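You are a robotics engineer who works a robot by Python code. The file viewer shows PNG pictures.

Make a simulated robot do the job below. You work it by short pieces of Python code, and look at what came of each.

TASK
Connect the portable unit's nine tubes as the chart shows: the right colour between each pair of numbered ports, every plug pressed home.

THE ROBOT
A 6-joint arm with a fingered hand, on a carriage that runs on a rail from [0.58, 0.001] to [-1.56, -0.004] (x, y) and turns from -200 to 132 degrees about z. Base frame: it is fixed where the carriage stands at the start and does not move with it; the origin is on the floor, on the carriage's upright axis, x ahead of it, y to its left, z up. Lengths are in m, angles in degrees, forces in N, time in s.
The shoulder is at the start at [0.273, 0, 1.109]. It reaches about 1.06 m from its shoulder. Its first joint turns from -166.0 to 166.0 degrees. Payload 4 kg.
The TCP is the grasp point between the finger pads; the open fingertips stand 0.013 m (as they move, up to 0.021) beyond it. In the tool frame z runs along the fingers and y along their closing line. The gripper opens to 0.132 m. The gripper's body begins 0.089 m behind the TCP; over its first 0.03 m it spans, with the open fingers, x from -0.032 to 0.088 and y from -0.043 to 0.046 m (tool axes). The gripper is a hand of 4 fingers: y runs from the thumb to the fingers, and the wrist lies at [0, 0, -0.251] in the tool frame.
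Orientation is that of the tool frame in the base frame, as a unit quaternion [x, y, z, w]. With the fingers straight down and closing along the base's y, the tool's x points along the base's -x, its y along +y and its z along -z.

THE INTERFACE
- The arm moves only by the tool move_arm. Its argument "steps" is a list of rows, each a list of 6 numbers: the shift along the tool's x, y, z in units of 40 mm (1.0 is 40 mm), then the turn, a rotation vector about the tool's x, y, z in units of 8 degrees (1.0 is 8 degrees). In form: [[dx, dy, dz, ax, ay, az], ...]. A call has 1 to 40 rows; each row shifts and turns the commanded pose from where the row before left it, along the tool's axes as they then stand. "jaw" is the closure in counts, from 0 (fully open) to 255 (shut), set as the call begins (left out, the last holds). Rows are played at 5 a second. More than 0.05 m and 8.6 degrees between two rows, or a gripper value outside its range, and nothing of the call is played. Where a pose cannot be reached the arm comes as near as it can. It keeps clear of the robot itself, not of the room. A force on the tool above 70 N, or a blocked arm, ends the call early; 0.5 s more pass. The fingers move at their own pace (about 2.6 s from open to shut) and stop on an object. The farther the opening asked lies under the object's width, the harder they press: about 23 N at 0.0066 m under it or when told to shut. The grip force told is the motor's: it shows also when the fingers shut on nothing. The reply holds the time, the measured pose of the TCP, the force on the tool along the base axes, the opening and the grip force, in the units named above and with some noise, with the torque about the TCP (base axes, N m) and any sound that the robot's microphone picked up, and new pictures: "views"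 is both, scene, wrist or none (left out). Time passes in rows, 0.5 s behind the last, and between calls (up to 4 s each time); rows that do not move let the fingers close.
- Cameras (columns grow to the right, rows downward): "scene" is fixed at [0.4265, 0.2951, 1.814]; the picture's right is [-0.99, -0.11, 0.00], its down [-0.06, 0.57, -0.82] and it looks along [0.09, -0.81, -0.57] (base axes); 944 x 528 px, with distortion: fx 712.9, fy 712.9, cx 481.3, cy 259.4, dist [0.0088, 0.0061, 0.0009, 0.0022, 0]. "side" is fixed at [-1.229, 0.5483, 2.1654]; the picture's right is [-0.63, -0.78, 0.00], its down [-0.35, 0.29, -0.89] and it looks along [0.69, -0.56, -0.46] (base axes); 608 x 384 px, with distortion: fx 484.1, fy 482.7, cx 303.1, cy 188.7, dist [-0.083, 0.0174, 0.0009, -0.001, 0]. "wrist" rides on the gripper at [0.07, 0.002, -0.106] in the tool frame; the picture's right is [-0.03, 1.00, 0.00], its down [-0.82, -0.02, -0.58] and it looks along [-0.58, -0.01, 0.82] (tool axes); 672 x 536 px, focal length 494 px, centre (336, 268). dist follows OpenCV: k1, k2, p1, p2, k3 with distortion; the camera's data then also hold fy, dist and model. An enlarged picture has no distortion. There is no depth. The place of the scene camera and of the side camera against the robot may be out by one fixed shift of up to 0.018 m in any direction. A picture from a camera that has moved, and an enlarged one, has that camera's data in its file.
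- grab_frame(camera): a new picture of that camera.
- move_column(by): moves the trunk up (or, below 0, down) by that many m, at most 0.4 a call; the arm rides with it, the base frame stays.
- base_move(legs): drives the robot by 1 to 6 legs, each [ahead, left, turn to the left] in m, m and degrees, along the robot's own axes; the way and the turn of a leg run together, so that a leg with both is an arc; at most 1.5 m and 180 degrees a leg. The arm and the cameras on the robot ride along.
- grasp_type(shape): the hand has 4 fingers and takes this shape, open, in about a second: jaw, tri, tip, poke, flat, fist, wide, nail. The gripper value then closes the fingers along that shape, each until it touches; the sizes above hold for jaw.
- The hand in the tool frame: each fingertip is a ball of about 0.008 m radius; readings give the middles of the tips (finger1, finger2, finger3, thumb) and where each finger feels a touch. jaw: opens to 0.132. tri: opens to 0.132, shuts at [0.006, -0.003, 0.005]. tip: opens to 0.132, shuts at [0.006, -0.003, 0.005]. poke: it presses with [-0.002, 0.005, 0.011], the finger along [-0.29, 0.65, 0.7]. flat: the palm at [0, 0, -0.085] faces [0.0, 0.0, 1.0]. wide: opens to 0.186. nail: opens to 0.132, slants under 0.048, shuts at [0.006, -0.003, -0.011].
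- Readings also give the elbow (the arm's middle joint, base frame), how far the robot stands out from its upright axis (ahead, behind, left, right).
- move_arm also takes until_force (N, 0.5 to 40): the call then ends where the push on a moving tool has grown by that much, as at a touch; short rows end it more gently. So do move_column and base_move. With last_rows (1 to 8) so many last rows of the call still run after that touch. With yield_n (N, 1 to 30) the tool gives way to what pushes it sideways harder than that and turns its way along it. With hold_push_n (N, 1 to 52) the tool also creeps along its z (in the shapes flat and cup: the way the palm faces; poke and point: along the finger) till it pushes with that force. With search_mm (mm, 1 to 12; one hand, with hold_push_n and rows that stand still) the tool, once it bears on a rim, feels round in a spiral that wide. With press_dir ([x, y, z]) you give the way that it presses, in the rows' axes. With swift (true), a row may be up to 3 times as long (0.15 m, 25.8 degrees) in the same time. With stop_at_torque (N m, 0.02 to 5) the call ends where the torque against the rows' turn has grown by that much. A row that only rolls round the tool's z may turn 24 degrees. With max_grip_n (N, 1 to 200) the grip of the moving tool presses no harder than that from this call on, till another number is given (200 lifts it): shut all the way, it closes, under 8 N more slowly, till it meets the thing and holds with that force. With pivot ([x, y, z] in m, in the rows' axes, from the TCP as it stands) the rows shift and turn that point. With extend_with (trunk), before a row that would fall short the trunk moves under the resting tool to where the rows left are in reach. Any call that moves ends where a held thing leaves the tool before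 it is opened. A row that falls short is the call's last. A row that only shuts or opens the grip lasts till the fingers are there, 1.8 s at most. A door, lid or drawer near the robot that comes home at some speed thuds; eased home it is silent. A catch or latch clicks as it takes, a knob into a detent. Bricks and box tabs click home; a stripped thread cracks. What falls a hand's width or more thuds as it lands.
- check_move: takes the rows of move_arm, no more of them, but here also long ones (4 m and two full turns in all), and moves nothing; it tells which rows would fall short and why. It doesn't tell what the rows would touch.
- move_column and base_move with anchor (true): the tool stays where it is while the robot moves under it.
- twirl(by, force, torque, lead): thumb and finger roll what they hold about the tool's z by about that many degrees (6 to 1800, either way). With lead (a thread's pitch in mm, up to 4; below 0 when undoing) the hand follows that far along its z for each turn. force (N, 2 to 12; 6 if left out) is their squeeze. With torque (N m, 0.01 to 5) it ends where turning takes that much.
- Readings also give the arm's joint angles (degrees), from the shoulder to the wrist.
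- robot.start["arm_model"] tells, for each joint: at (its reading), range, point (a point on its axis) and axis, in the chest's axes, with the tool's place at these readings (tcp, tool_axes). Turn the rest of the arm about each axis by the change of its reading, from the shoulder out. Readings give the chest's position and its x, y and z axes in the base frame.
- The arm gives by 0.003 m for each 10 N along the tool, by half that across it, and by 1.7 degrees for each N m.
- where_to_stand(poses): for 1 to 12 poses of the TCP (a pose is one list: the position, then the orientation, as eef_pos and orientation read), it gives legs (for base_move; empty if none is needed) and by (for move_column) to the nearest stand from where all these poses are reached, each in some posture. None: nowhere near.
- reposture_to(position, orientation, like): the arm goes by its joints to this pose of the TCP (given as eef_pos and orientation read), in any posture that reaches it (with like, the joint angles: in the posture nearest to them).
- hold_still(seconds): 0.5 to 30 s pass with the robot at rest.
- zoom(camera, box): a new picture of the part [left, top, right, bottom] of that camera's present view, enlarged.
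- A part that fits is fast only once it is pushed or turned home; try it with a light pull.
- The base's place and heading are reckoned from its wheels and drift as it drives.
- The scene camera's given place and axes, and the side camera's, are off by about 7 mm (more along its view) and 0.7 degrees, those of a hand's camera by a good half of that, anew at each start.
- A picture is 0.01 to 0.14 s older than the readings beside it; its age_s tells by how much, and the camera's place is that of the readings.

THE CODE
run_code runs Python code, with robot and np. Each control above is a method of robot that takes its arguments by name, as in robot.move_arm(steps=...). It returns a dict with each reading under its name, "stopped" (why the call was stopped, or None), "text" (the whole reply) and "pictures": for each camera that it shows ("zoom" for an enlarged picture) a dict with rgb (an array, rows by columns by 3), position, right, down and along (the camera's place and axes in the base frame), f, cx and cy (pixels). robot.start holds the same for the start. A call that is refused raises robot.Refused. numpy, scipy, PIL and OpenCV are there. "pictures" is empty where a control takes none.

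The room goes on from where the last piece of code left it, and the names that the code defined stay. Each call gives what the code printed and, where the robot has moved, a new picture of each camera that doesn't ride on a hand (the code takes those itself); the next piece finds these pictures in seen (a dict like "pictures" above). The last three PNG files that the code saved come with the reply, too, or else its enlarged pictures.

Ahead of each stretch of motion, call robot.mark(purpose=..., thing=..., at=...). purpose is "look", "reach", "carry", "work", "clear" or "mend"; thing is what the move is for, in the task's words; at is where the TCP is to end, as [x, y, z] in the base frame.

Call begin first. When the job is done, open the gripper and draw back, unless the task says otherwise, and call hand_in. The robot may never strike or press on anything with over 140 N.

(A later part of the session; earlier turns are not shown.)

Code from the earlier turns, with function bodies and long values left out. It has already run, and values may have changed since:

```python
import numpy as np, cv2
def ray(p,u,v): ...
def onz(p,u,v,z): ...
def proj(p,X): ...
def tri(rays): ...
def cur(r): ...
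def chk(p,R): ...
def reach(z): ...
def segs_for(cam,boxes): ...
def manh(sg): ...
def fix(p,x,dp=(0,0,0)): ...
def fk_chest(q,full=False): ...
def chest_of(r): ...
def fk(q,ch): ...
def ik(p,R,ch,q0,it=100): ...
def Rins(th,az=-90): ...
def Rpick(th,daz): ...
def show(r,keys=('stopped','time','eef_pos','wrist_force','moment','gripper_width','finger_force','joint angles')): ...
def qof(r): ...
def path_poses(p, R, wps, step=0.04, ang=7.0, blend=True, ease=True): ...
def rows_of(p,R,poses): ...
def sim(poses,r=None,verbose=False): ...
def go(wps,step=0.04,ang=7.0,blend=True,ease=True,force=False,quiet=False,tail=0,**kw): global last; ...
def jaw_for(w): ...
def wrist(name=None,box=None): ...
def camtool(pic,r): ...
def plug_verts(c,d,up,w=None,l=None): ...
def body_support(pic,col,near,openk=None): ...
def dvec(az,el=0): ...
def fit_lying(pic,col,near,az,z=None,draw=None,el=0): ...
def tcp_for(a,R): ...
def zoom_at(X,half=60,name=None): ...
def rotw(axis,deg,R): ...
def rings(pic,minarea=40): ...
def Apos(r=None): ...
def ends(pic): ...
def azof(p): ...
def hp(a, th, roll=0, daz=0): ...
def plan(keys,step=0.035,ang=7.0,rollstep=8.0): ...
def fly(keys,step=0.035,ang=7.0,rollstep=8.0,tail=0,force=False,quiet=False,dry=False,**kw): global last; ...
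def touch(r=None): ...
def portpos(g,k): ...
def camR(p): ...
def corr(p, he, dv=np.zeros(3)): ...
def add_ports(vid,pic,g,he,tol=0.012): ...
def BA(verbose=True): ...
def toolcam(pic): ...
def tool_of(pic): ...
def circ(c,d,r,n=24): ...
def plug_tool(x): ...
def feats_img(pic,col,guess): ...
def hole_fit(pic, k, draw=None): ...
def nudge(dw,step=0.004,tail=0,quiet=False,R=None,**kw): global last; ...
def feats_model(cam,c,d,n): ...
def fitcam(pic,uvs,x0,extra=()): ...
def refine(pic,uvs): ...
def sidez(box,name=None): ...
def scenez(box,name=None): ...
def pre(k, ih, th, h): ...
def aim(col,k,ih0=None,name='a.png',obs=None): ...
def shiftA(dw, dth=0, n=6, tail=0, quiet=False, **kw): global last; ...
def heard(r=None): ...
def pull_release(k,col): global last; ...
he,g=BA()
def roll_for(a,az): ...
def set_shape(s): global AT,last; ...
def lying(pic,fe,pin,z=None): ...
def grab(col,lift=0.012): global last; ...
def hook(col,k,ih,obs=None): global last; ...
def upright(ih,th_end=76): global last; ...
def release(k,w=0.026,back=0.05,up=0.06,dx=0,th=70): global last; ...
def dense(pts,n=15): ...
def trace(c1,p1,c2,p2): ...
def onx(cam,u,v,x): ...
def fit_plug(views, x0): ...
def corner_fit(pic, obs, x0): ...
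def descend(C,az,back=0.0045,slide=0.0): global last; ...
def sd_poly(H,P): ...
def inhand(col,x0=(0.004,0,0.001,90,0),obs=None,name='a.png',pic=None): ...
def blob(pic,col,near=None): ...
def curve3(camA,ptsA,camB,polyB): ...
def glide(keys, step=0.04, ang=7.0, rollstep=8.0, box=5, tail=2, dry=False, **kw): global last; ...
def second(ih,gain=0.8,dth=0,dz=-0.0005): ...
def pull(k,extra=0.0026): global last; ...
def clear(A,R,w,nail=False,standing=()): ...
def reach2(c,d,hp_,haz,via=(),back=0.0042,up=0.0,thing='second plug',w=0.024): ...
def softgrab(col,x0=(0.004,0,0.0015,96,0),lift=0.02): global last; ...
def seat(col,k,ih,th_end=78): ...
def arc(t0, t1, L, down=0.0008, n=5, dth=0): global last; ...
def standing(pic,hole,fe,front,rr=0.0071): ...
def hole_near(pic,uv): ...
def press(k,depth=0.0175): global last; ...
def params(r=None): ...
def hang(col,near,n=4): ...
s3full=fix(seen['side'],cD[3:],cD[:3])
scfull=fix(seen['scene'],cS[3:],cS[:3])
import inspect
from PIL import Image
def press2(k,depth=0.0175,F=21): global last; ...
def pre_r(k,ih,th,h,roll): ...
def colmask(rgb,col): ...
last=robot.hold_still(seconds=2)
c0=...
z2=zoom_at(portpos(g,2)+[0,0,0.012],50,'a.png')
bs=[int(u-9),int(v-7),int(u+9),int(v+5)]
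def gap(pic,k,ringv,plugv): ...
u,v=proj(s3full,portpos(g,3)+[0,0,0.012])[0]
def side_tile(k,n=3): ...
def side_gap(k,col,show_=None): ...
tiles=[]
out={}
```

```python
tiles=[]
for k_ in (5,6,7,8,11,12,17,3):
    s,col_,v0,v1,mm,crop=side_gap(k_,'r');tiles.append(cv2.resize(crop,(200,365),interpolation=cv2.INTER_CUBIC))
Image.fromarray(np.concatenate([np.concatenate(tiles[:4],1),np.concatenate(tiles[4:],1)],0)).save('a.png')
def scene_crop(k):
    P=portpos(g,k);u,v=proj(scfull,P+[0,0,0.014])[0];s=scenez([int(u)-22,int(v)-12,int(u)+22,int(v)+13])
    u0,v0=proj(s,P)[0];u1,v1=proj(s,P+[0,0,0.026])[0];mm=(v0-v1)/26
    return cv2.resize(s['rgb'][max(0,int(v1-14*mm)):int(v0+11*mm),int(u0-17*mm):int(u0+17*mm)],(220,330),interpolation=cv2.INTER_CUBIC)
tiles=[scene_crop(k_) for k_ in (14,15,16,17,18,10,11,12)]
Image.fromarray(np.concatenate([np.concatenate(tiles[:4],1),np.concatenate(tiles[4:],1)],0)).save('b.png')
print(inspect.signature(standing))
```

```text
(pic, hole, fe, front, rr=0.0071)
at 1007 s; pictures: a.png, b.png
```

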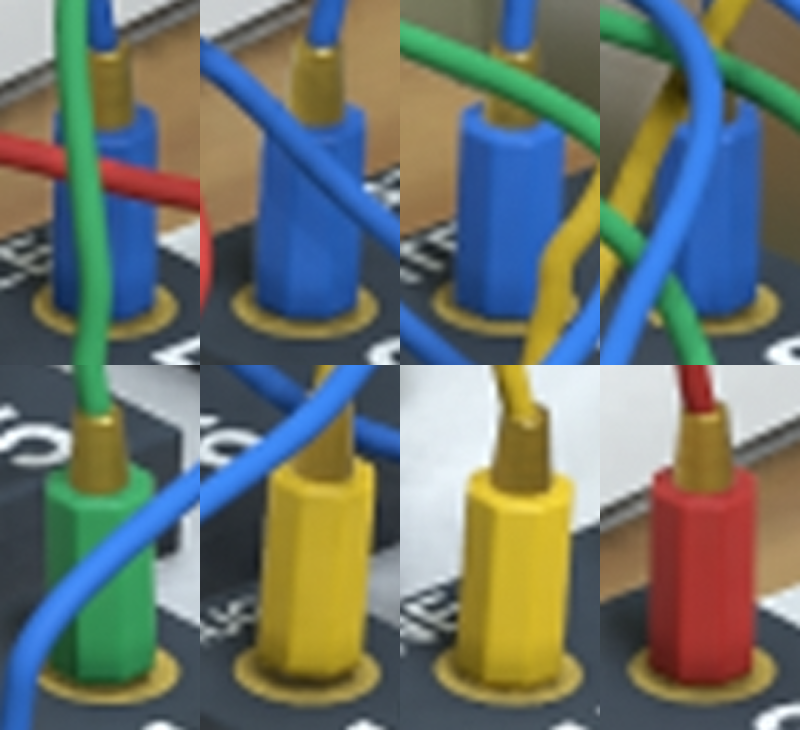

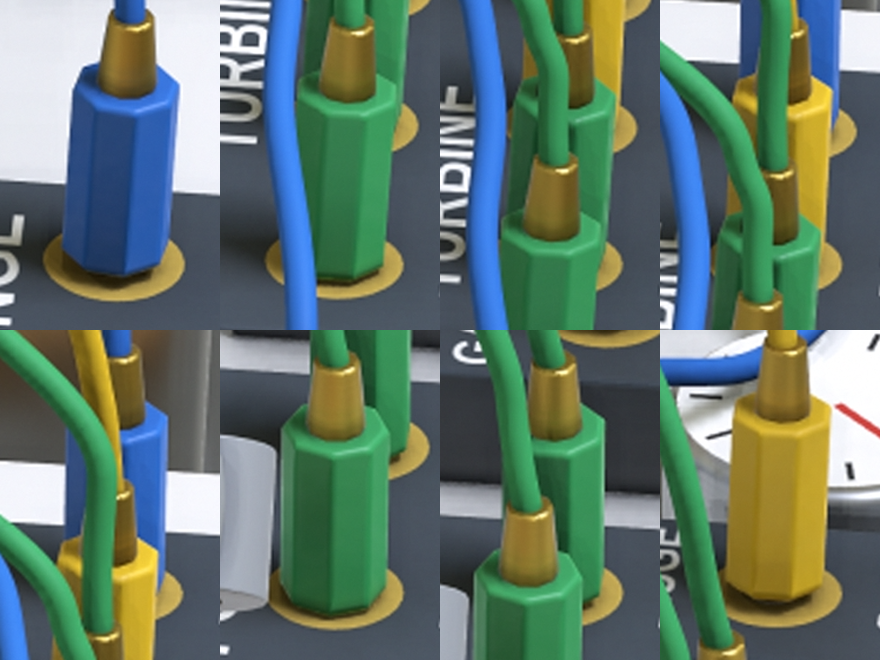

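```python
S1=sidez([318,158,372,204],'a.png');S2=scenez([450,125,550,235],'b.png')
import matplotlib;matplotlib.use('Agg')
```

```text
Traceback (most recent call last):
  File "code276", line 2, in <module>
    import matplotlib;matplotlib.use('Agg')
    ^^^^^^^^^^^^^^^^^
ModuleNotFoundError: No module named 'matplotlib'
at 1007 s; pictures: a.png, b.png
```

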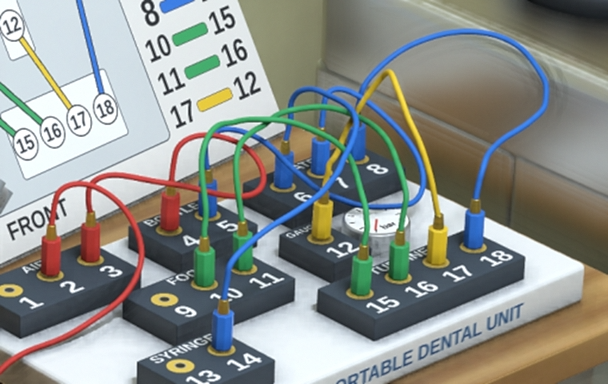

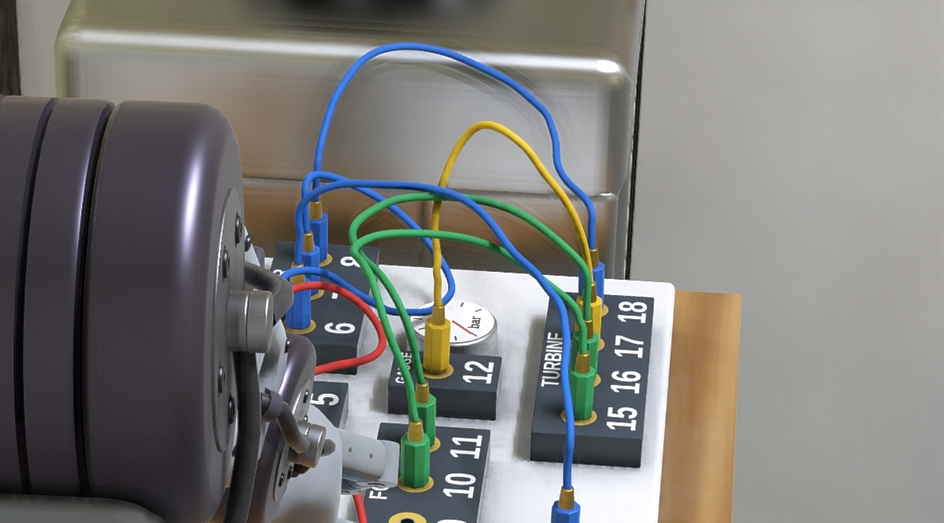

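```python
from scipy.interpolate import splprep,splev
from scipy.spatial import cKDTree
def dens(P,n=400):
    P=np.array(P,float);tck,u=splprep(P.T,s=0,k=min(3,len(P)-1));return np.array(splev(np.linspace(0,1,n),tck)).T
def trace(p1,p2,cam1,cam2,n=60):
    # match two image curves by dynamic time warping on the ray distance
    a=dens(p1,n*2);b=dens(p2,n*2);Ra=[ray(cam1,*q) for q in a];Rb=[ray(cam2,*q) for q in b]
    o1=np.array(cam1['position']);o2=np.array(cam2['position']);da=np.array([r[1] for r in Ra]);db=np.array([r[1] for r in Rb])
    N=np.cross(da[:,None],db[None]);N/=np.linalg.norm(N,axis=2,keepdims=True);D=np.abs(N@(o2-o1))
    C=np.full(D.shape,np.inf);C[0,0]=D[0,0]
    for i in range(len(a)):
        for j in range(len(b)):
            if i or j: C[i,j]=D[i,j]+min(C[i-1,j]+2e-4 if i else np.inf,C[i,j-1]+2e-4 if j else np.inf,C[i-1,j-1] if i and j else np.inf)
    i,j=len(a)-1,len(b)-1;path=[(i,j)]
    while i or j:
        opts=[(C[i-1,j-1],i-1,j-1)] if i and j else []
        if i: opts.append((C[i-1,j],i-1,j))
        if j: opts.append((C[i,j-1],i,j-1))
        _,i,j=min(opts);path.append((i,j))
    X=np.array([tri([Ra[i],Rb[j]])[0] for i,j in path[::-1]]);s=np.r_[0,np.cumsum(np.linalg.norm(np.diff(X,axis=0),axis=1))]
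    return np.array([np.interp(np.arange(0,s[-1],0.005),s,X[:,q]) for q in range(3)]).T
T={}
T['g10']=trace([(204,238),(203,190),(205,150),(225,124),(265,119),(310,127),(345,155),(363,200),(363,244)],[(416,421),(403,360),(378,295),(357,247),(380,235),(430,235),(490,245),(545,280),(577,315),(584,354)],S1,S2)
T['g11']=trace([(243,219),(238,180),(246,135),(280,112),(320,106),(365,120),(398,160),(405,200),(400,232)],[(422,383),(408,330),(378,275),(353,235),(375,208),(440,195),(510,210),(570,245),(587,280),(589,320)],S1,S2)
T['y']=trace([(323,189),(328,165),(345,125),(368,88),(388,71),(405,110),(425,170),(436,205),(438,224)],[(438,306),(436,240),(442,185),(462,140),(485,124),(520,145),(560,200),(585,255),(592,285)],S1,S2)
T['bB']=trace([(224,300),(230,265),(260,235),(310,205),(347,160),(358,115),(340,95),(308,89),(291,108),(287,140)],[(568,488),(570,400),(565,320),(535,268),(490,220),(440,190),(380,184),(325,187),(302,208),(299,270)],S1,S2)
T['bA']=trace([(321,127),(325,100),(340,89),(375,108),(410,150),(421,195),(385,206),(330,203),(290,175),(250,140),(222,131),(211,150)],[(308,232),(306,195),(317,175),(360,188),(415,225),(450,275),(445,303),(410,312),(365,298),(325,276),(298,271),(283,280)],S1,S2)
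for k_,v in T.items(): print(k_,len(v)*0.005);print(v[::3].round(3).tolist())
def plot(extra=[],name='c.png'):
    im=np.full((700,1200,3),255,np.uint8);cols={'g':(0,160,0),'y':(220,180,0),'b':(0,0,255),'r':(255,0,0)}
    top=lambda X:(int((0.70-X[0])*2000),int((X[1]+1.33)*2000));sidev=lambda X:(int(600+(-0.98-X[1])*1700),int(650-(X[2]-0.88)*1700))
    for k_ in range(1,19): cv2.circle(im,top(portpos(g,k_)),14,(0,0,0),1);cv2.putText(im,str(k_),top(portpos(g,k_)),0,0.5,(0,0,0),1)
    for k_,v in T.items():
        for X in v: cv2.circle(im,top(X),3,cols[k_[0]],-1);cv2.circle(im,sidev(X),3,cols[k_[0]],-1)
    for X,r in extra: cv2.circle(im,top(X),int(r*2000),(120,120,120),1);cv2.circle(im,sidev(X),int(r*1700),(120,120,120),1)
    Image.fromarray(im).save(name)
def fingers(A,R,w):
    out=[]
    for sx in(-0.018,0.018):
        for sy in(-1,1):
            P=np.array([[sx,sy*(w/2+0.008),0.0055],[sx,sy*(w/2+0.024),-0.011],[sx,sy*(w/2+0.036),-0.042],[sx,sy*0.034,-0.089]])
            for a,b in zip(P[:-1],P[1:]):
                for t_ in np.linspace(0,1,4): out.append((A+R@(a+(b-a)*t_-np.array([-0.018,0,0.0052])),0.0095))
    return out
A12=portpos(g,12)+[0,0,0.0185];plot(fingers(A12,hp(A12,35)[1],0.02))
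```

```text
g10 0.335
[[0.549, -1.093, 0.942], [0.554, -1.097, 0.955], [0.556, -1.097, 0.97], [0.559, -1.098, 0.985], [0.565, -1.105, 0.995], [0.573, -1.117, 0.999], [0.58, -1.131, 1.0], [0.585, -1.145, 0.999], [0.587, -1.159, 0.997], [0.586, -1.173, 0.994], [0.582, -1.185, 0.991], [0.569, -1.191, 0.991], [0.569, -1.203, 0.985], [0.565, -1.213, 0.979], [0.553, -1.208, 0.981], [0.542, -1.202, 0.984], [0.531, -1.196, 0.986], [0.519, -1.192, 0.985], [0.507, -1.189, 0.98], [0.495, -1.183, 0.974], [0.484, -1.177, 0.967], [0.475, -1.17, 0.959], [0.473, -1.166, 0.945]]
g11 0.305
[[0.55, -1.128, 0.944], [0.554, -1.129, 0.957], [0.558, -1.129, 0.971], [0.564, -1.135, 0.983], [0.572, -1.146, 0.989], [0.58, -1.159, 0.989], [0.587, -1.172, 0.989], [0.591, -1.187, 0.988], [0.59, -1.201, 0.99], [0.585, -1.212, 0.991], [0.577, -1.221, 0.992], [0.567, -1.228, 0.992], [0.552, -1.233, 0.991], [0.539, -1.233, 0.99], [0.527, -1.23, 0.989], [0.514, -1.226, 0.988], [0.502, -1.22, 0.986], [0.49, -1.215, 0.982], [0.48, -1.209, 0.974], [0.474, -1.206, 0.961], [0.472, -1.202, 0.947]]
y 0.23
[[0.549, -1.202, 0.944], [0.551, -1.207, 0.958], [0.552, -1.214, 0.971], [0.552, -1.223, 0.984], [0.551, -1.231, 0.996], [0.548, -1.238, 1.009], [0.541, -1.242, 1.02], [0.53, -1.243, 1.028], [0.519, -1.24, 1.024], [0.509, -1.234, 1.017], [0.5, -1.23, 1.008], [0.492, -1.229, 0.995], [0.485, -1.23, 0.983], [0.48, -1.233, 0.97], [0.476, -1.236, 0.956], [0.473, -1.237, 0.941]]
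bB 0.41000000000000003
[[0.472, -1.04, 0.943], [0.474, -1.042, 0.958], [0.475, -1.051, 0.97], [0.474, -1.063, 0.977], [0.475, -1.078, 0.98], [0.476, -1.092, 0.982], [0.477, -1.107, 0.983], [0.48, -1.122, 0.983], [0.484, -1.136, 0.985], [0.49, -1.15, 0.986], [0.496, -1.163, 0.988], [0.503, -1.176, 0.989], [0.511, -1.189, 0.99], [0.519, -1.201, 0.991], [0.528, -1.213, 0.992], [0.538, -1.224, 0.993], [0.55, -1.233, 0.993], [0.561, -1.241, 0.991], [0.572, -1.249, 0.987], [0.582, -1.258, 0.982], [0.594, -1.264, 0.979], [0.606, -1.268, 0.977], [0.607, -1.256, 0.983], [0.606, -1.244, 0.989], [0.618, -1.246, 0.981], [0.626, -1.245, 0.969], [0.63, -1.244, 0.955], [0.627, -1.242, 0.941]]
bA 0.4
[[0.625, -1.273, 0.943], [0.627, -1.274, 0.956], [0.625, -1.283, 0.967], [0.619, -1.293, 0.969], [0.612, -1.303, 0.961], [0.602, -1.309, 0.952], [0.592, -1.312, 0.943], [0.582, -1.313, 0.937], [0.573, -1.312, 0.931], [0.565, -1.311, 0.924], [0.557, -1.308, 0.915], [0.551, -1.299, 0.907], [0.55, -1.284, 0.908], [0.55, -1.27, 0.911], [0.554, -1.255, 0.912], [0.565, -1.245, 0.913], [0.564, -1.232, 0.92], [0.562, -1.219, 0.927], [0.561, -1.207, 0.935], [0.568, -1.201, 0.941], [0.578, -1.202, 0.942], [0.588, -1.198, 0.949], [0.597, -1.194, 0.957], [0.605, -1.186, 0.966], [0.61, -1.175, 0.974], [0.62, -1.182, 0.969], [0.625, -1.172, 0.969]]
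at 1007 s; pictures: c.png
```

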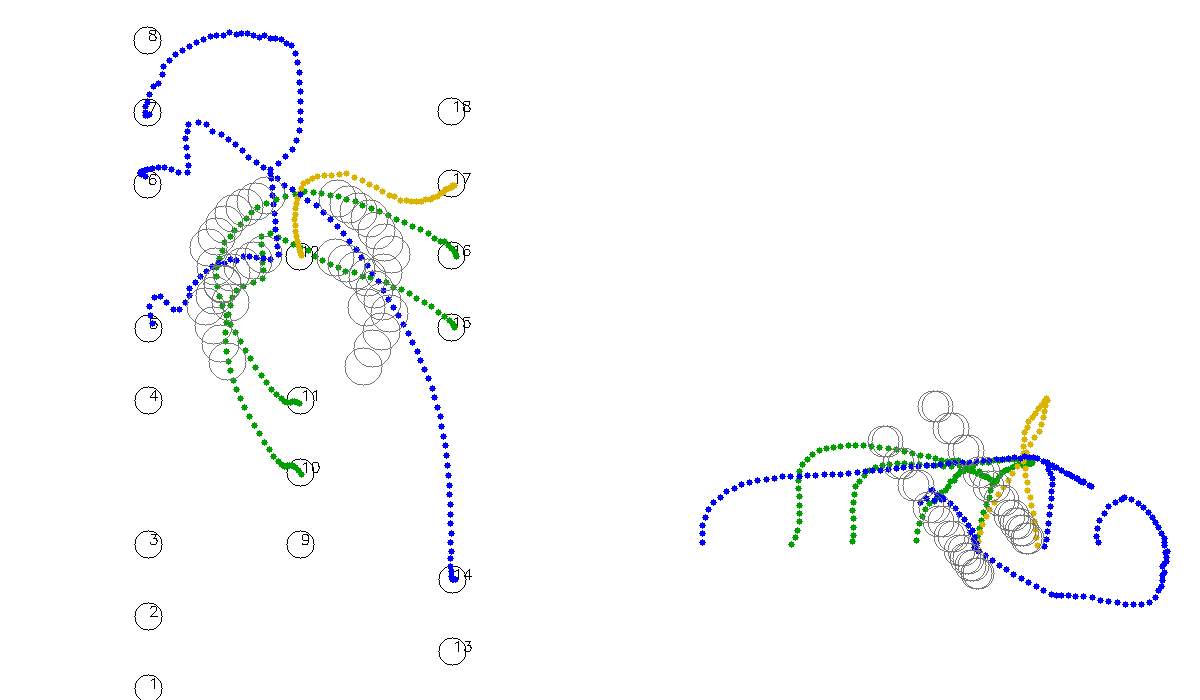

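```python
def rearA(k,th,z=0.0205,dz=0.0,roll=0):
    # front pair's place when the rear pair's tips flank plug k
    B=portpos(g,k)+[0,0,z+dz];a=B.copy()
    for i in range(3): R=hp(a,th,roll)[1];a=B-R[:,0]*0.036
    return a
def checked(keys,**kw):
    poses,rows=plan(keys,kw.get('step',0.035),kw.get('ang',7.0),kw.get('rollstep',8.0));r=robot.check_move(steps=rows[:40]);return r['text']
robot.mark(purpose='reach',thing='red plug in port 2, to press it fully home',at=(portpos(g,2)+[0,0.018,0.024]).tolist())
set_shape('jaw')
a2=rearA(2,6)
keys=[([0.615,-0.945,1.005],28,0),(a2+[0,0.006,0.068],8,0),(a2+[0,0.004,0.05],6,0)]
print(a2,checked(keys,step=0.012,ang=4))
fly(keys,step=0.012,ang=4,tail=2,jaw=jaw_for(0.021))
w=wrist('a.png');cam=corr(w,he);print(proj(cam,portpos(g,2)),proj(cam,portpos(g,2)+[0,0,0.027]));sidez([305,170,345,200],'b.png')
```

```text
[ 0.6235 -0.986   0.9235] every row is in reach
fingertips at the last pose, as now bent (base frame): [[0.553, -1.022, 0.978], [0.55, -0.986, 0.974], [0.696, -0.977, 0.973], [0.699, -1.012, 0.977]]
stopped: None | time: 1011.4 | eef_pos: [0.6248, -0.9993, 0.9811] | wrist_force: [0.6, 0.7, 0.3] | moment: [-0.01, -0.04, 0.03] | gripper_width: 0.0224 | finger_force: 0.1 | joint angles: [-1.9, 36.8, 0.0, 68.0, -0.3, 69.2, 90.2]
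    ['mean force: [-0.32, 0.65, -0.51]', "joints allow a turn about the tool's z of: [80.0, -260.0]"]
[[337.5653  95.8049]] [[337.5653 112.1419]]
at 1011 s; pictures: scene, side, a.png, b.png
```

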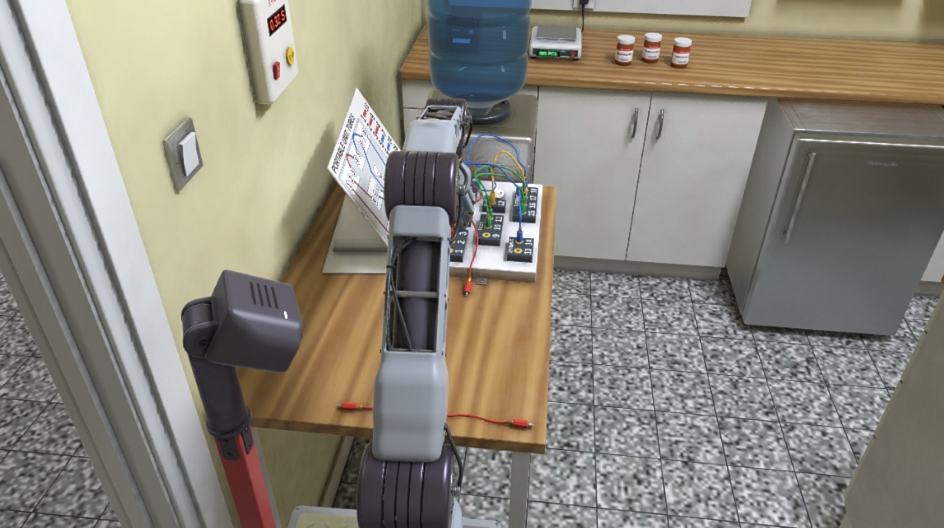

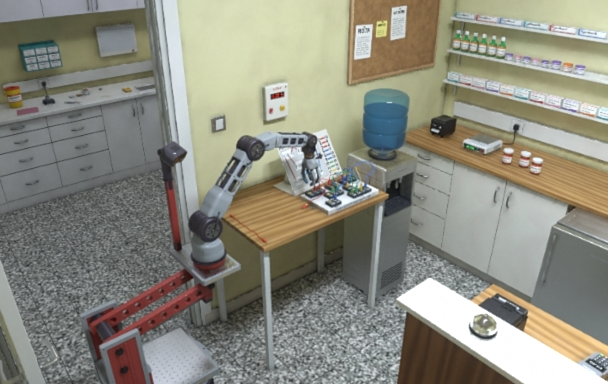

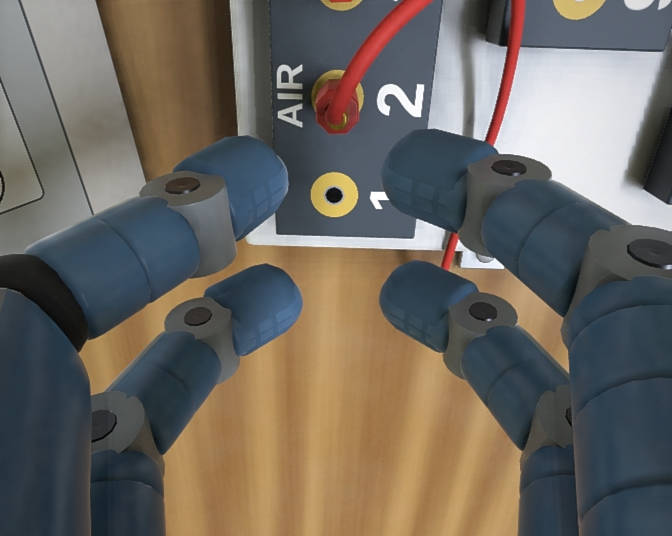

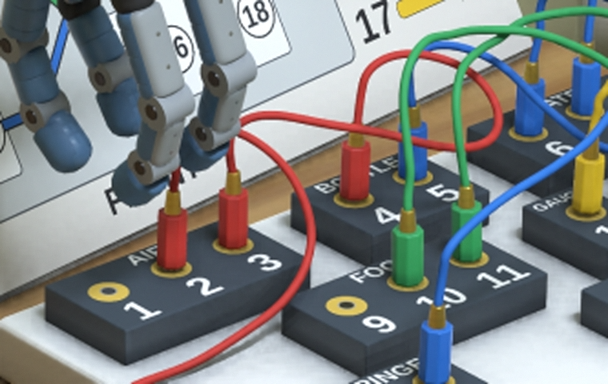

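```python
def repress(k,F=19,w=0.022):
    global last
    last=robot.move_arm(steps=[[0]*6]*3,jaw=255,max_grip_n=6);show(last)
    last=robot.move_arm(steps=[[0]*6],jaw=255,max_grip_n=200);print(touch(),last['finger_force'],last['wrist_force'])
    robot.mark(purpose='work',thing=f'plug in port {k}, pressed fully home',at=(np.array(last['eef_pos'])-[0,0,0.002]).tolist())
    z=last['eef_pos'][2];nudge([0,0,-0.014],step=0.0015,tail=2,until_force=F);print('went',round(z-last['eef_pos'][2],4),heard())
def tile(k):
    return cv2.resize(side_gap(k,'r')[5],(200,365),interpolation=cv2.INTER_CUBIC)
e=a2-Apos();nudge(e+[0,0,0.008],step=0.008,tail=1,until_force=4,quiet=True);print(last['stopped'])
e=a2-Apos();print(e);nudge(e*[0.6,0.6,1],step=0.004,tail=1,until_force=4)
wrist('b.png',[270,100,410,260])
if not last['stopped']:
    repress(2);wrist('a.png',[270,100,410,260])
```

```text
None
[-0.0008  0.0007 -0.007 ]
stopped: None | time: 1014.4 | eef_pos: [0.6238, -1.0028, 0.9327] | wrist_force: [0.3, 0.7, -0.3] | moment: [0.03, -0.01, -0.02] | gripper_width: 0.0223 | finger_force: 0.2 | joint angles: [-1.8, 38.9, 0.0, 71.8, -0.3, 63.2, 90.2]
    ["joints allow a turn about the tool's z of: [80.0, -260.0]"]
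stopped: None | time: 1015.9 | eef_pos: [0.6236, -1.0027, 0.9324] | wrist_force: [-0.6, -0.5, 0.0] | moment: [0.04, 0.02, -0.03] | gripper_width: 0.0072 | finger_force: 6.4 | joint angles: [-1.8, 38.9, 0.0, 71.8, -0.3, 63.2, 90.2]
    ['mean force: [-0.11, 0.08, -0.11]', 'touch: [[0.0183, 0.006, 0.0053], -, -, [0.0179, -0.007, 0.0054]]', "joints allow a turn about the tool's z of: [80.0, -260.0]"]
['touch: [[0.0176, 0.0063, 0.0049], -, -, [0.0174, -0.0066, 0.0048]]'] 22.8 [-0.6, 0.4, -1.3]
stopped: None | time: 1019.4 | eef_pos: [0.6236, -1.0017, 0.9273] | wrist_force: [-1.3, 2.0, 16.7] | moment: [-0.31, -0.07, -0.02] | gripper_width: 0.0065 | finger_force: 22.9 | joint angles: [-1.9, 38.7, 0.0, 73.1, -0.3, 61.4, 90.3]
    ['mean force: [-1.7, 2.69, 15.66]', 'touch: [[0.0178, 0.006, 0.0039], -, -, [0.0177, -0.0069, 0.0045]]', "joints allow a turn about the tool's z of: [80.0, -260.0]"]
went 0.0049 []
at 1019 s; pictures: scene, side, b.png, a.png
```

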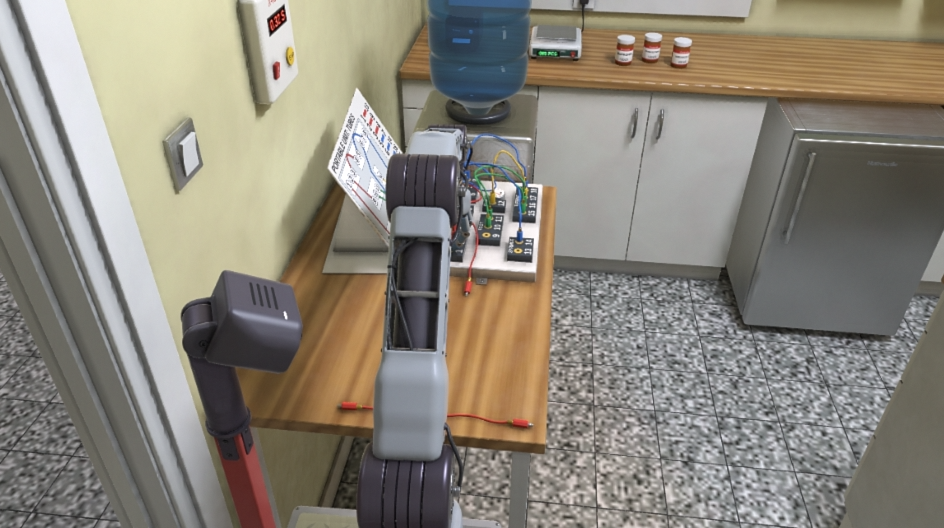

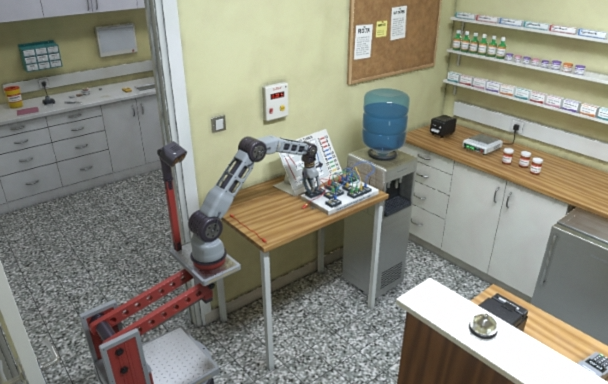

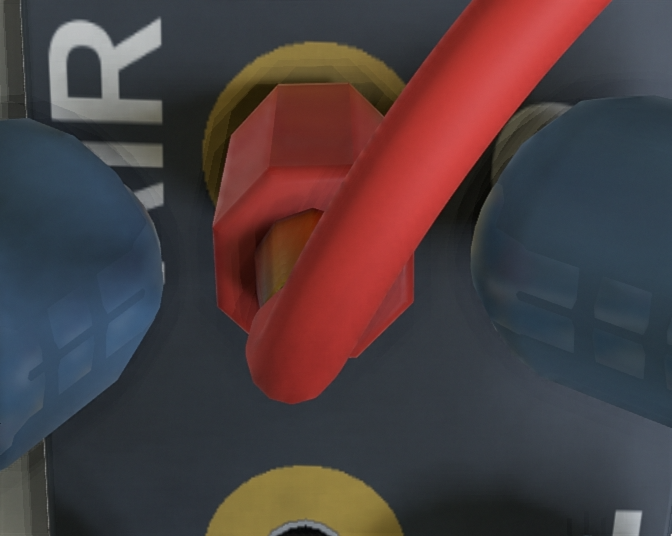

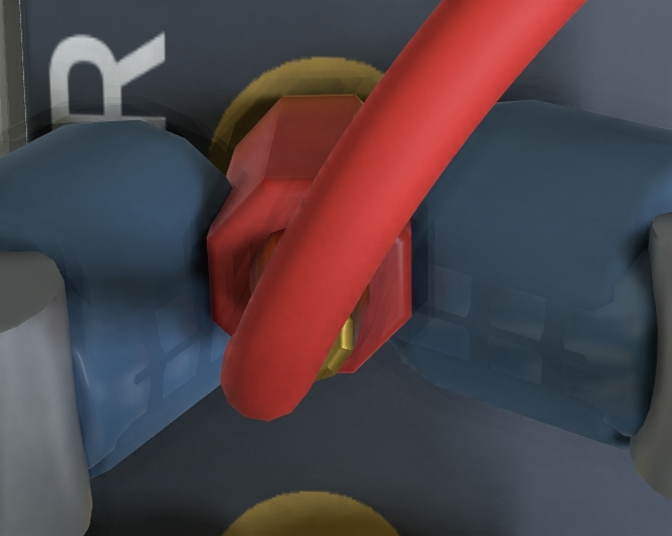

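```python
robot.mark(purpose='clear',thing='red plug in port 2',at=(np.array(last['eef_pos'])+[0,0,0.07]).tolist())
nudge([0,0,0.008],step=0.004,quiet=True)
nudge([0,0,0.0],tail=2,jaw=jaw_for(0.021),quiet=True);print(last['wrist_force'],last['gripper_width'])
a=Apos();a4=rearA(4,18)
fly([(a+[0,0.002,0.045],6,0),(a+[0,-0.01,0.078],9,0)],step=0.02,quiet=True)
robot.mark(purpose='reach',thing='red plug in port 4, to press it fully home',at=(portpos(g,4)+[0,0.018,0.024]).tolist())
fly([(a4+[0.0,0.03,0.088],16,0),(a4+[0,0.008,0.075],18,0)],step=0.02,tail=2)
w=wrist('a.png');cam=corr(w,he);print(a4,proj(cam,portpos(g,4)),proj(cam,portpos(g,4)+[0,0,0.027]));S3=sidez([305,170,345,200],'b.png')
Image.fromarray(np.concatenate([tile(2),tile(3),tile(4)],1)).save('c.png')
```

```text
[-1.0, -0.3, 1.0] 0.022
stopped: None | time: 1025.1 | eef_pos: [0.6262, -1.104, 1.0024] | wrist_force: [-0.5, -0.2, 0.3] | moment: [0.01, -0.01, 0.05] | gripper_width: 0.0218 | finger_force: 0.2 | joint angles: [-1.3, 46.5, 0.0, 48.6, 0.3, 66.6, 89.5]
    ['mean force: [-0.59, -0.15, 0.29]', "joints allow a turn about the tool's z of: [80.0, -260.0]"]
[ 0.6241 -1.0956  0.9162] [[345.5581 130.5611]] [[345.945  132.5004]]
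at 1025 s; pictures: scene, side, a.png, b.png, c.png
```

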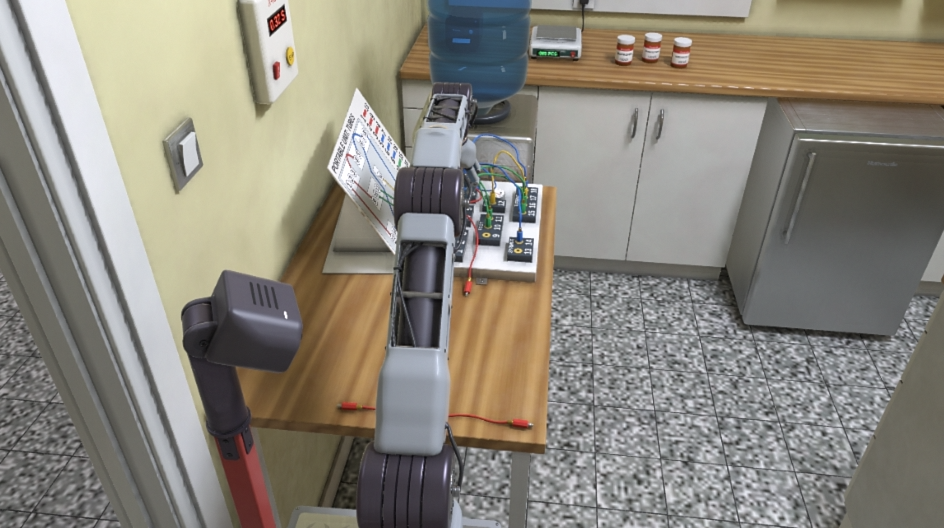

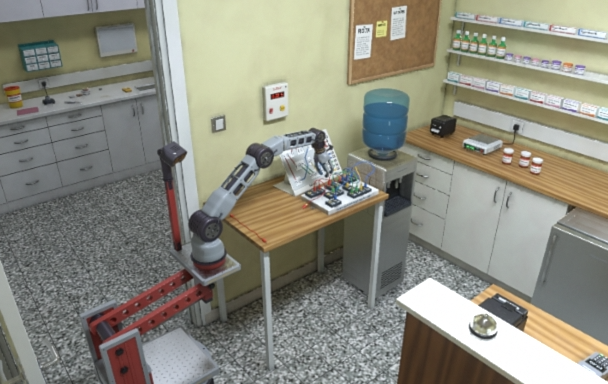

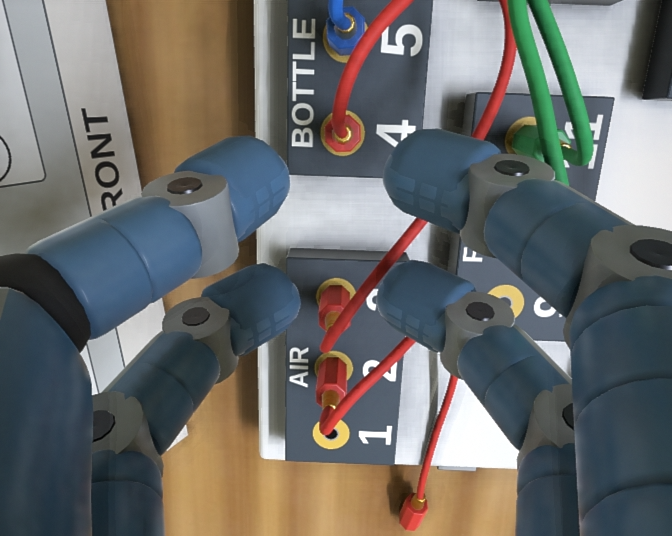

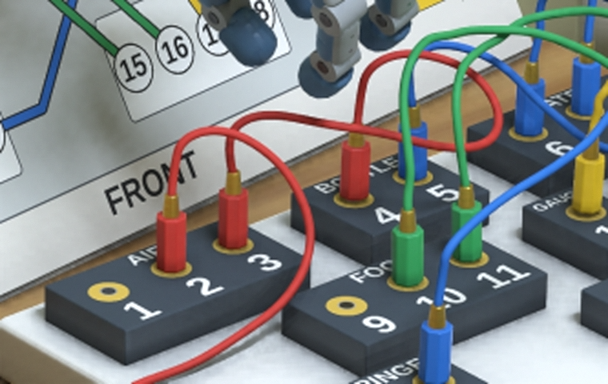

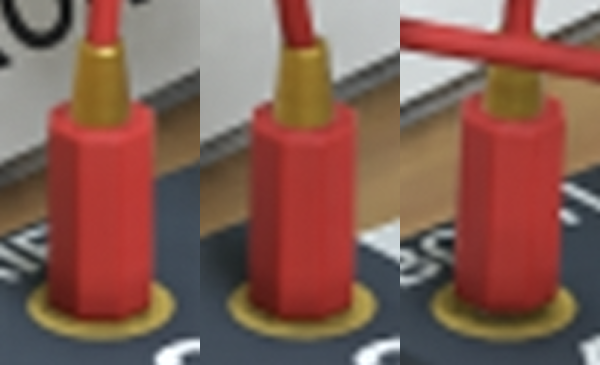

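```python
P4=onz(cam,341.5,134,0.9068);off=(P4-portpos(g,4))*[0.6,0.6,0];print(P4,off)
tgt=a4+off
e=tgt-Apos();nudge(e*[1,0.3,0]+[0.004,0,-0.035],step=0.008,until_force=4,quiet=True);print(last['stopped'])
e=tgt-Apos();nudge(e+[0,0,0.008],step=0.008,tail=1,until_force=4,quiet=True);print(last['stopped'],last['wrist_force'])
e=tgt-Apos();print(e);nudge(e*[0.6,0.6,1],step=0.004,tail=1,until_force=4)
wrist('b.png',[270,100,410,260]);wrist('a.png');sidez([305,170,345,200],'c.png')
```

```text
[ 0.6275 -1.1283  0.9068] [0.001  0.0009 0.    ]
None
None [0.7, 0.3, -0.1]
[ 0.0006  0.0013 -0.005 ]
stopped: None | time: 1029.7 | eef_pos: [0.6263, -1.1097, 0.9276] | wrist_force: [-0.8, -0.4, -0.2] | moment: [0.01, -0.01, -0.01] | gripper_width: 0.0221 | finger_force: 0.0 | joint angles: [-1.4, 48.9, 0.0, 55.4, 0.3, 57.5, 89.5]
    ["joints allow a turn about the tool's z of: [80.0, -260.0]"]
at 1030 s; pictures: scene, side, b.png, a.png, c.png
```

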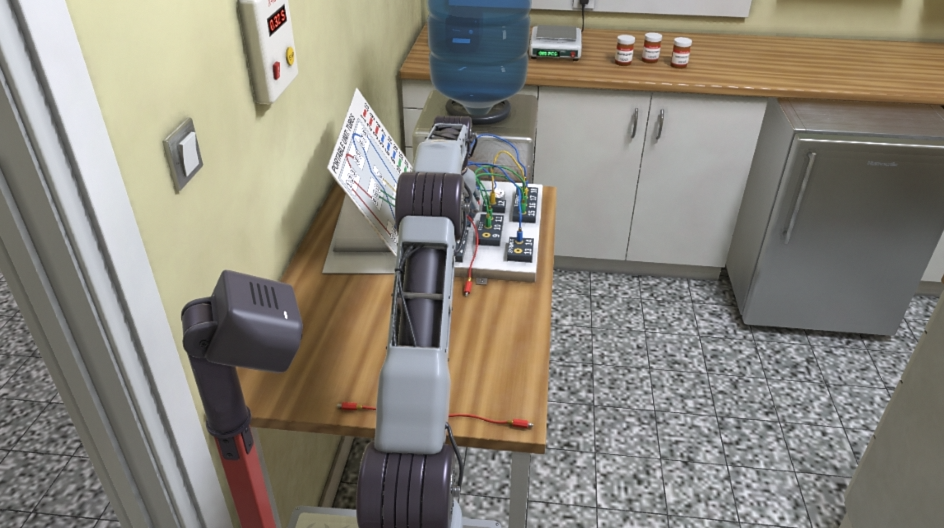

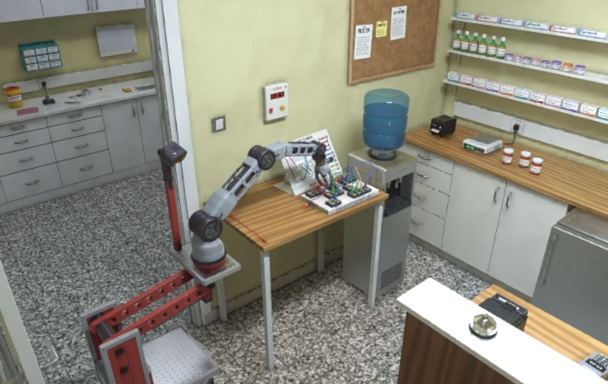

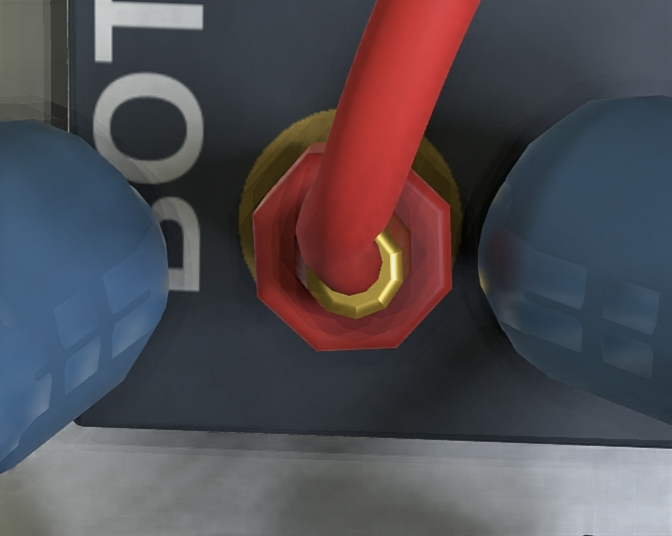

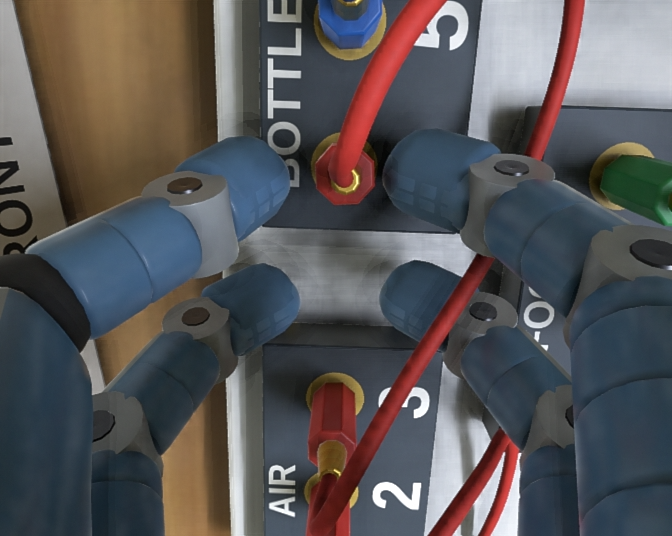

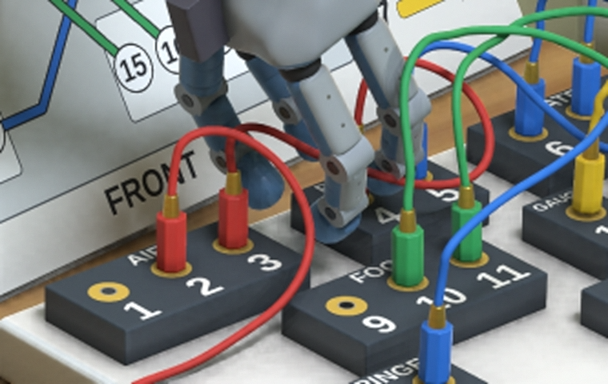

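```python
nudge([-0.0018,0,0],quiet=True)
repress(4);wrist('a.png');sidez([305,170,345,200],'c.png')
```

```text
stopped: None | time: 1032.1 | eef_pos: [0.6244, -1.11, 0.9275] | wrist_force: [0.0, -0.1, 0.5] | moment: [0.0, -0.02, 0.02] | gripper_width: 0.0013 | finger_force: 6.1 | joint angles: [-1.3, 48.8, 0.0, 55.6, 0.3, 57.4, 89.4]
    ['mean force: [0.11, -0.16, 0.14]', 'touch: [[0.0187, 0.007, 0.0064], -, -, [0.0175, -0.0063, 0.0055]]', "joints allow a turn about the tool's z of: [80.0, -260.0]"]
['touch: [[0.0179, 0.0069, 0.0046], -, -, [0.0172, -0.0065, 0.0042]]'] 22.6 [-0.5, -1.2, -0.1]
stopped: None | time: 1035.3 | eef_pos: [0.6256, -1.1095, 0.9241] | wrist_force: [-0.5, 1.4, 14.1] | moment: [-0.26, 0.0, 0.0] | gripper_width: 0.0034 | finger_force: 23.1 | joint angles: [-1.3, 48.5, 0.0, 57.1, 0.3, 55.3, 89.4]
    ['mean force: [0.09, 2.22, 14.55]', 'touch: [[0.0181, 0.0071, 0.004], -, -, [0.0178, -0.0066, 0.0035]]', "joints allow a turn about the tool's z of: [80.0, -260.0]"]
went 0.0029 []
at 1035 s; pictures: scene, side, a.png, c.png
```

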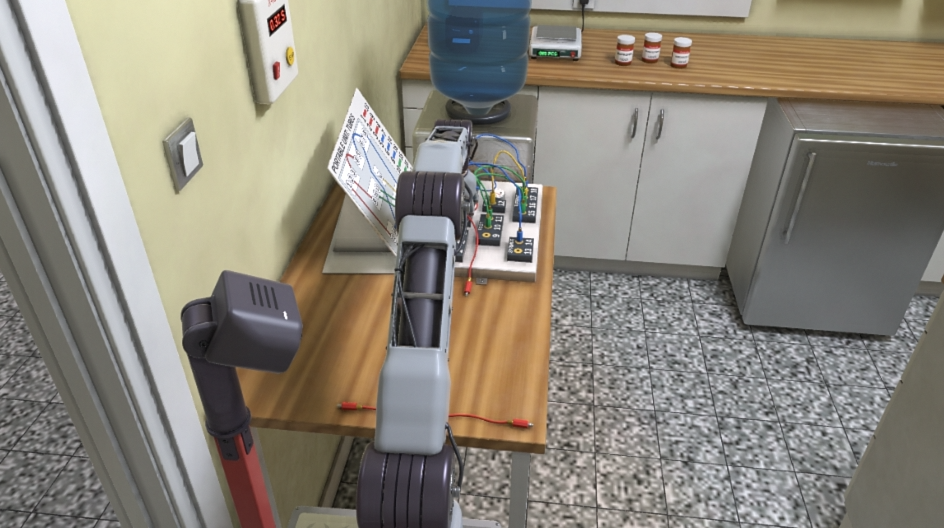

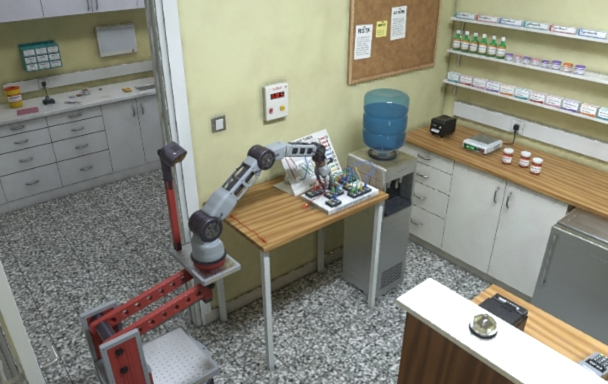

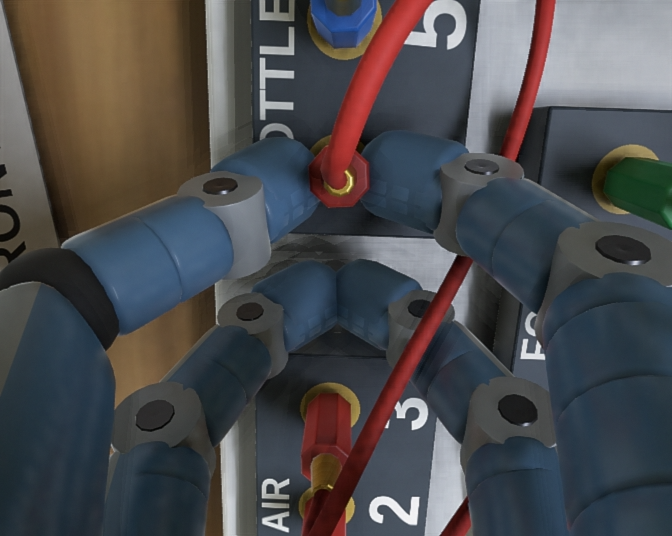

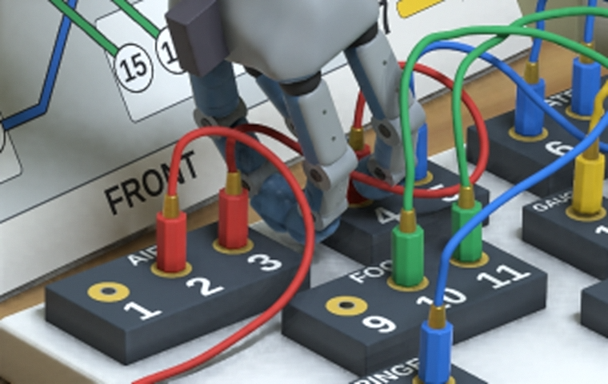

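```python
z=last['eef_pos'][2];nudge([0,0.001,-0.006],step=0.0015,tail=3);print(z-last['eef_pos'][2],heard())
F=last['mean force'][2]
robot.mark(purpose='clear',thing='red plug in port 4',at=(np.array(last['eef_pos'])+[0,0,0.09]).tolist())
nudge([0,-0.001,F/1400-0.001],step=0.005,quiet=True)
nudge([0,0,0.0],tail=2,jaw=jaw_for(0.028),quiet=True);print(last['wrist_force'],last['gripper_width'])
nudge([0,0,0.03],step=0.01,until_force=3,quiet=True);print(last['stopped'])
if not last['stopped']: nudge([-0.006,0.004,0.05],step=0.01,until_force=3,tail=1)
wrist('a.png');sidez([305,170,345,200],'b.png');Image.fromarray(np.concatenate([tile(2),tile(3),tile(4),tile(5)],1)).save('c.png')
```

```text
stopped: None | time: 1037.0 | eef_pos: [0.6245, -1.1101, 0.9217] | wrist_force: [0.5, -0.5, 21.3] | moment: [-0.36, -0.02, 0.01] | gripper_width: 0.0045 | finger_force: 23.0 | joint angles: [-1.3, 48.1, 0.0, 58.2, 0.3, 54.1, 89.3]
    ['mean force: [0.06, 0.33, 21.69]', 'touch: [[0.0185, 0.0066, 0.0035], -, -, [0.0183, -0.006, 0.0032]]', "joints allow a turn about the tool's z of: [80.0, -260.0]"]
0.0024000000000000687 []
[0.1, 0.9, 1.3] 0.0272
None
stopped: None | time: 1043.7 | eef_pos: [0.6197, -1.1066, 1.0021] | wrist_force: [-0.4, -0.6, -0.8] | moment: [0.03, 0.0, -0.03] | gripper_width: 0.0271 | finger_force: 0.0 | joint angles: [-0.8, 47.0, 0.0, 47.6, 0.5, 67.2, 88.9]
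    ["joints allow a turn about the tool's z of: [80.0, -260.0]"]
at 1044 s; pictures: scene, side, a.png, b.png, c.png
```

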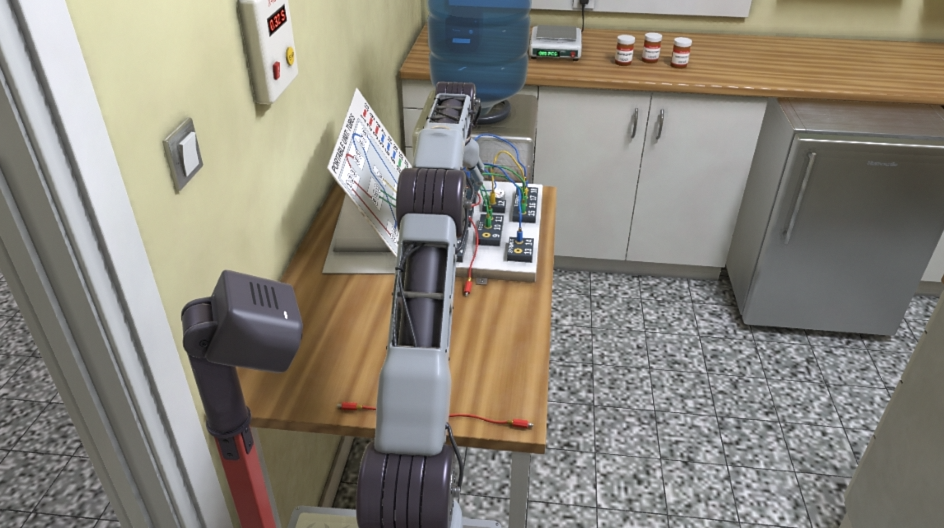

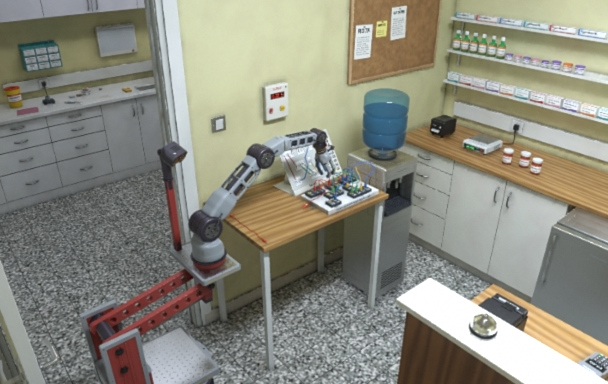

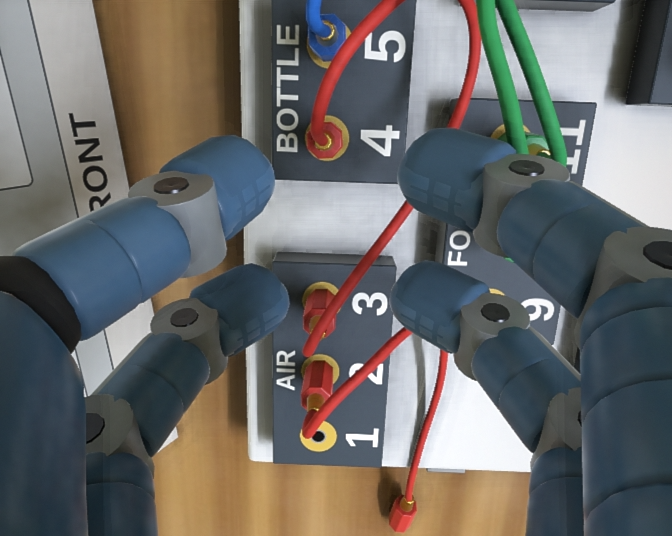

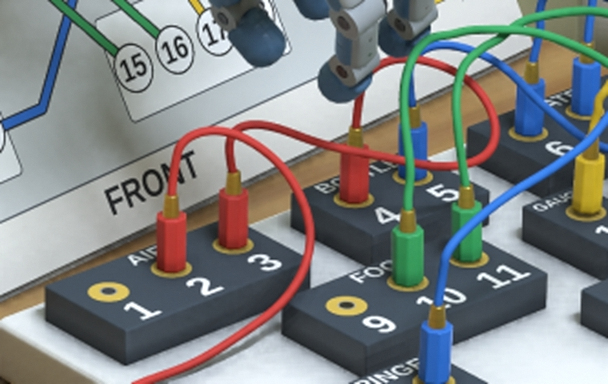

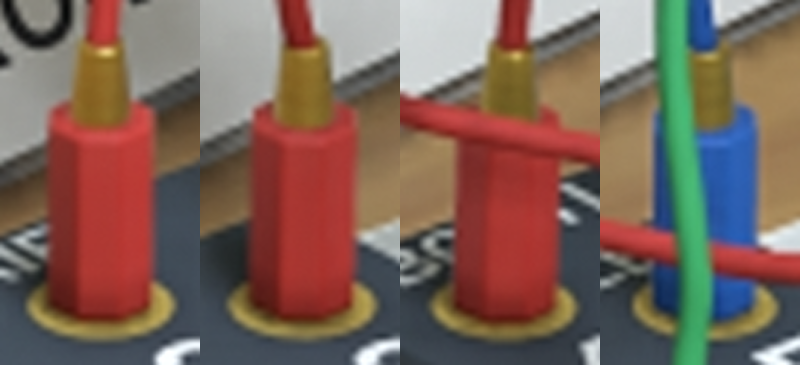

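```python
a12=portpos(g,12)+[0,0,0.0205]
robot.mark(purpose='reach',thing='yellow plug in port 12, to press it fully home',at=hp(a12,40)[0].tolist())
keys=[([0.612,-1.09,1.022],25,0),([0.575,-1.11,1.035],35,0),([0.543,-1.138,1.022],40,0)]
fly(keys,step=0.018,ang=5,tail=2,jaw=jaw_for(0.02))
w=wrist('a.png');cam=corr(w,he);print(proj(cam,portpos(g,12)),proj(cam,portpos(g,12)+[0,0,0.027]));sidez([318,158,372,204],'b.png');scenez([450,125,550,235],'c.png')
```

```text
stopped: None | time: 1045.7 | eef_pos: [0.5413, -1.148, 1.0384] | wrist_force: [0.4, -0.4, -1.2] | moment: [-0.02, 0.01, 0.01] | gripper_width: 0.0189 | finger_force: 0.0 | joint angles: [4.6, 39.0, 0.0, 64.2, 0.2, 36.6, 89.9]
    ['mean force: [-0.29, 0.26, -0.24]', "joints allow a turn about the tool's z of: [80.0, -260.0]"]
[[318.9477 176.6764]] [[315.7294 160.848 ]]
at 1046 s; pictures: scene, side, a.png, b.png, c.png
```

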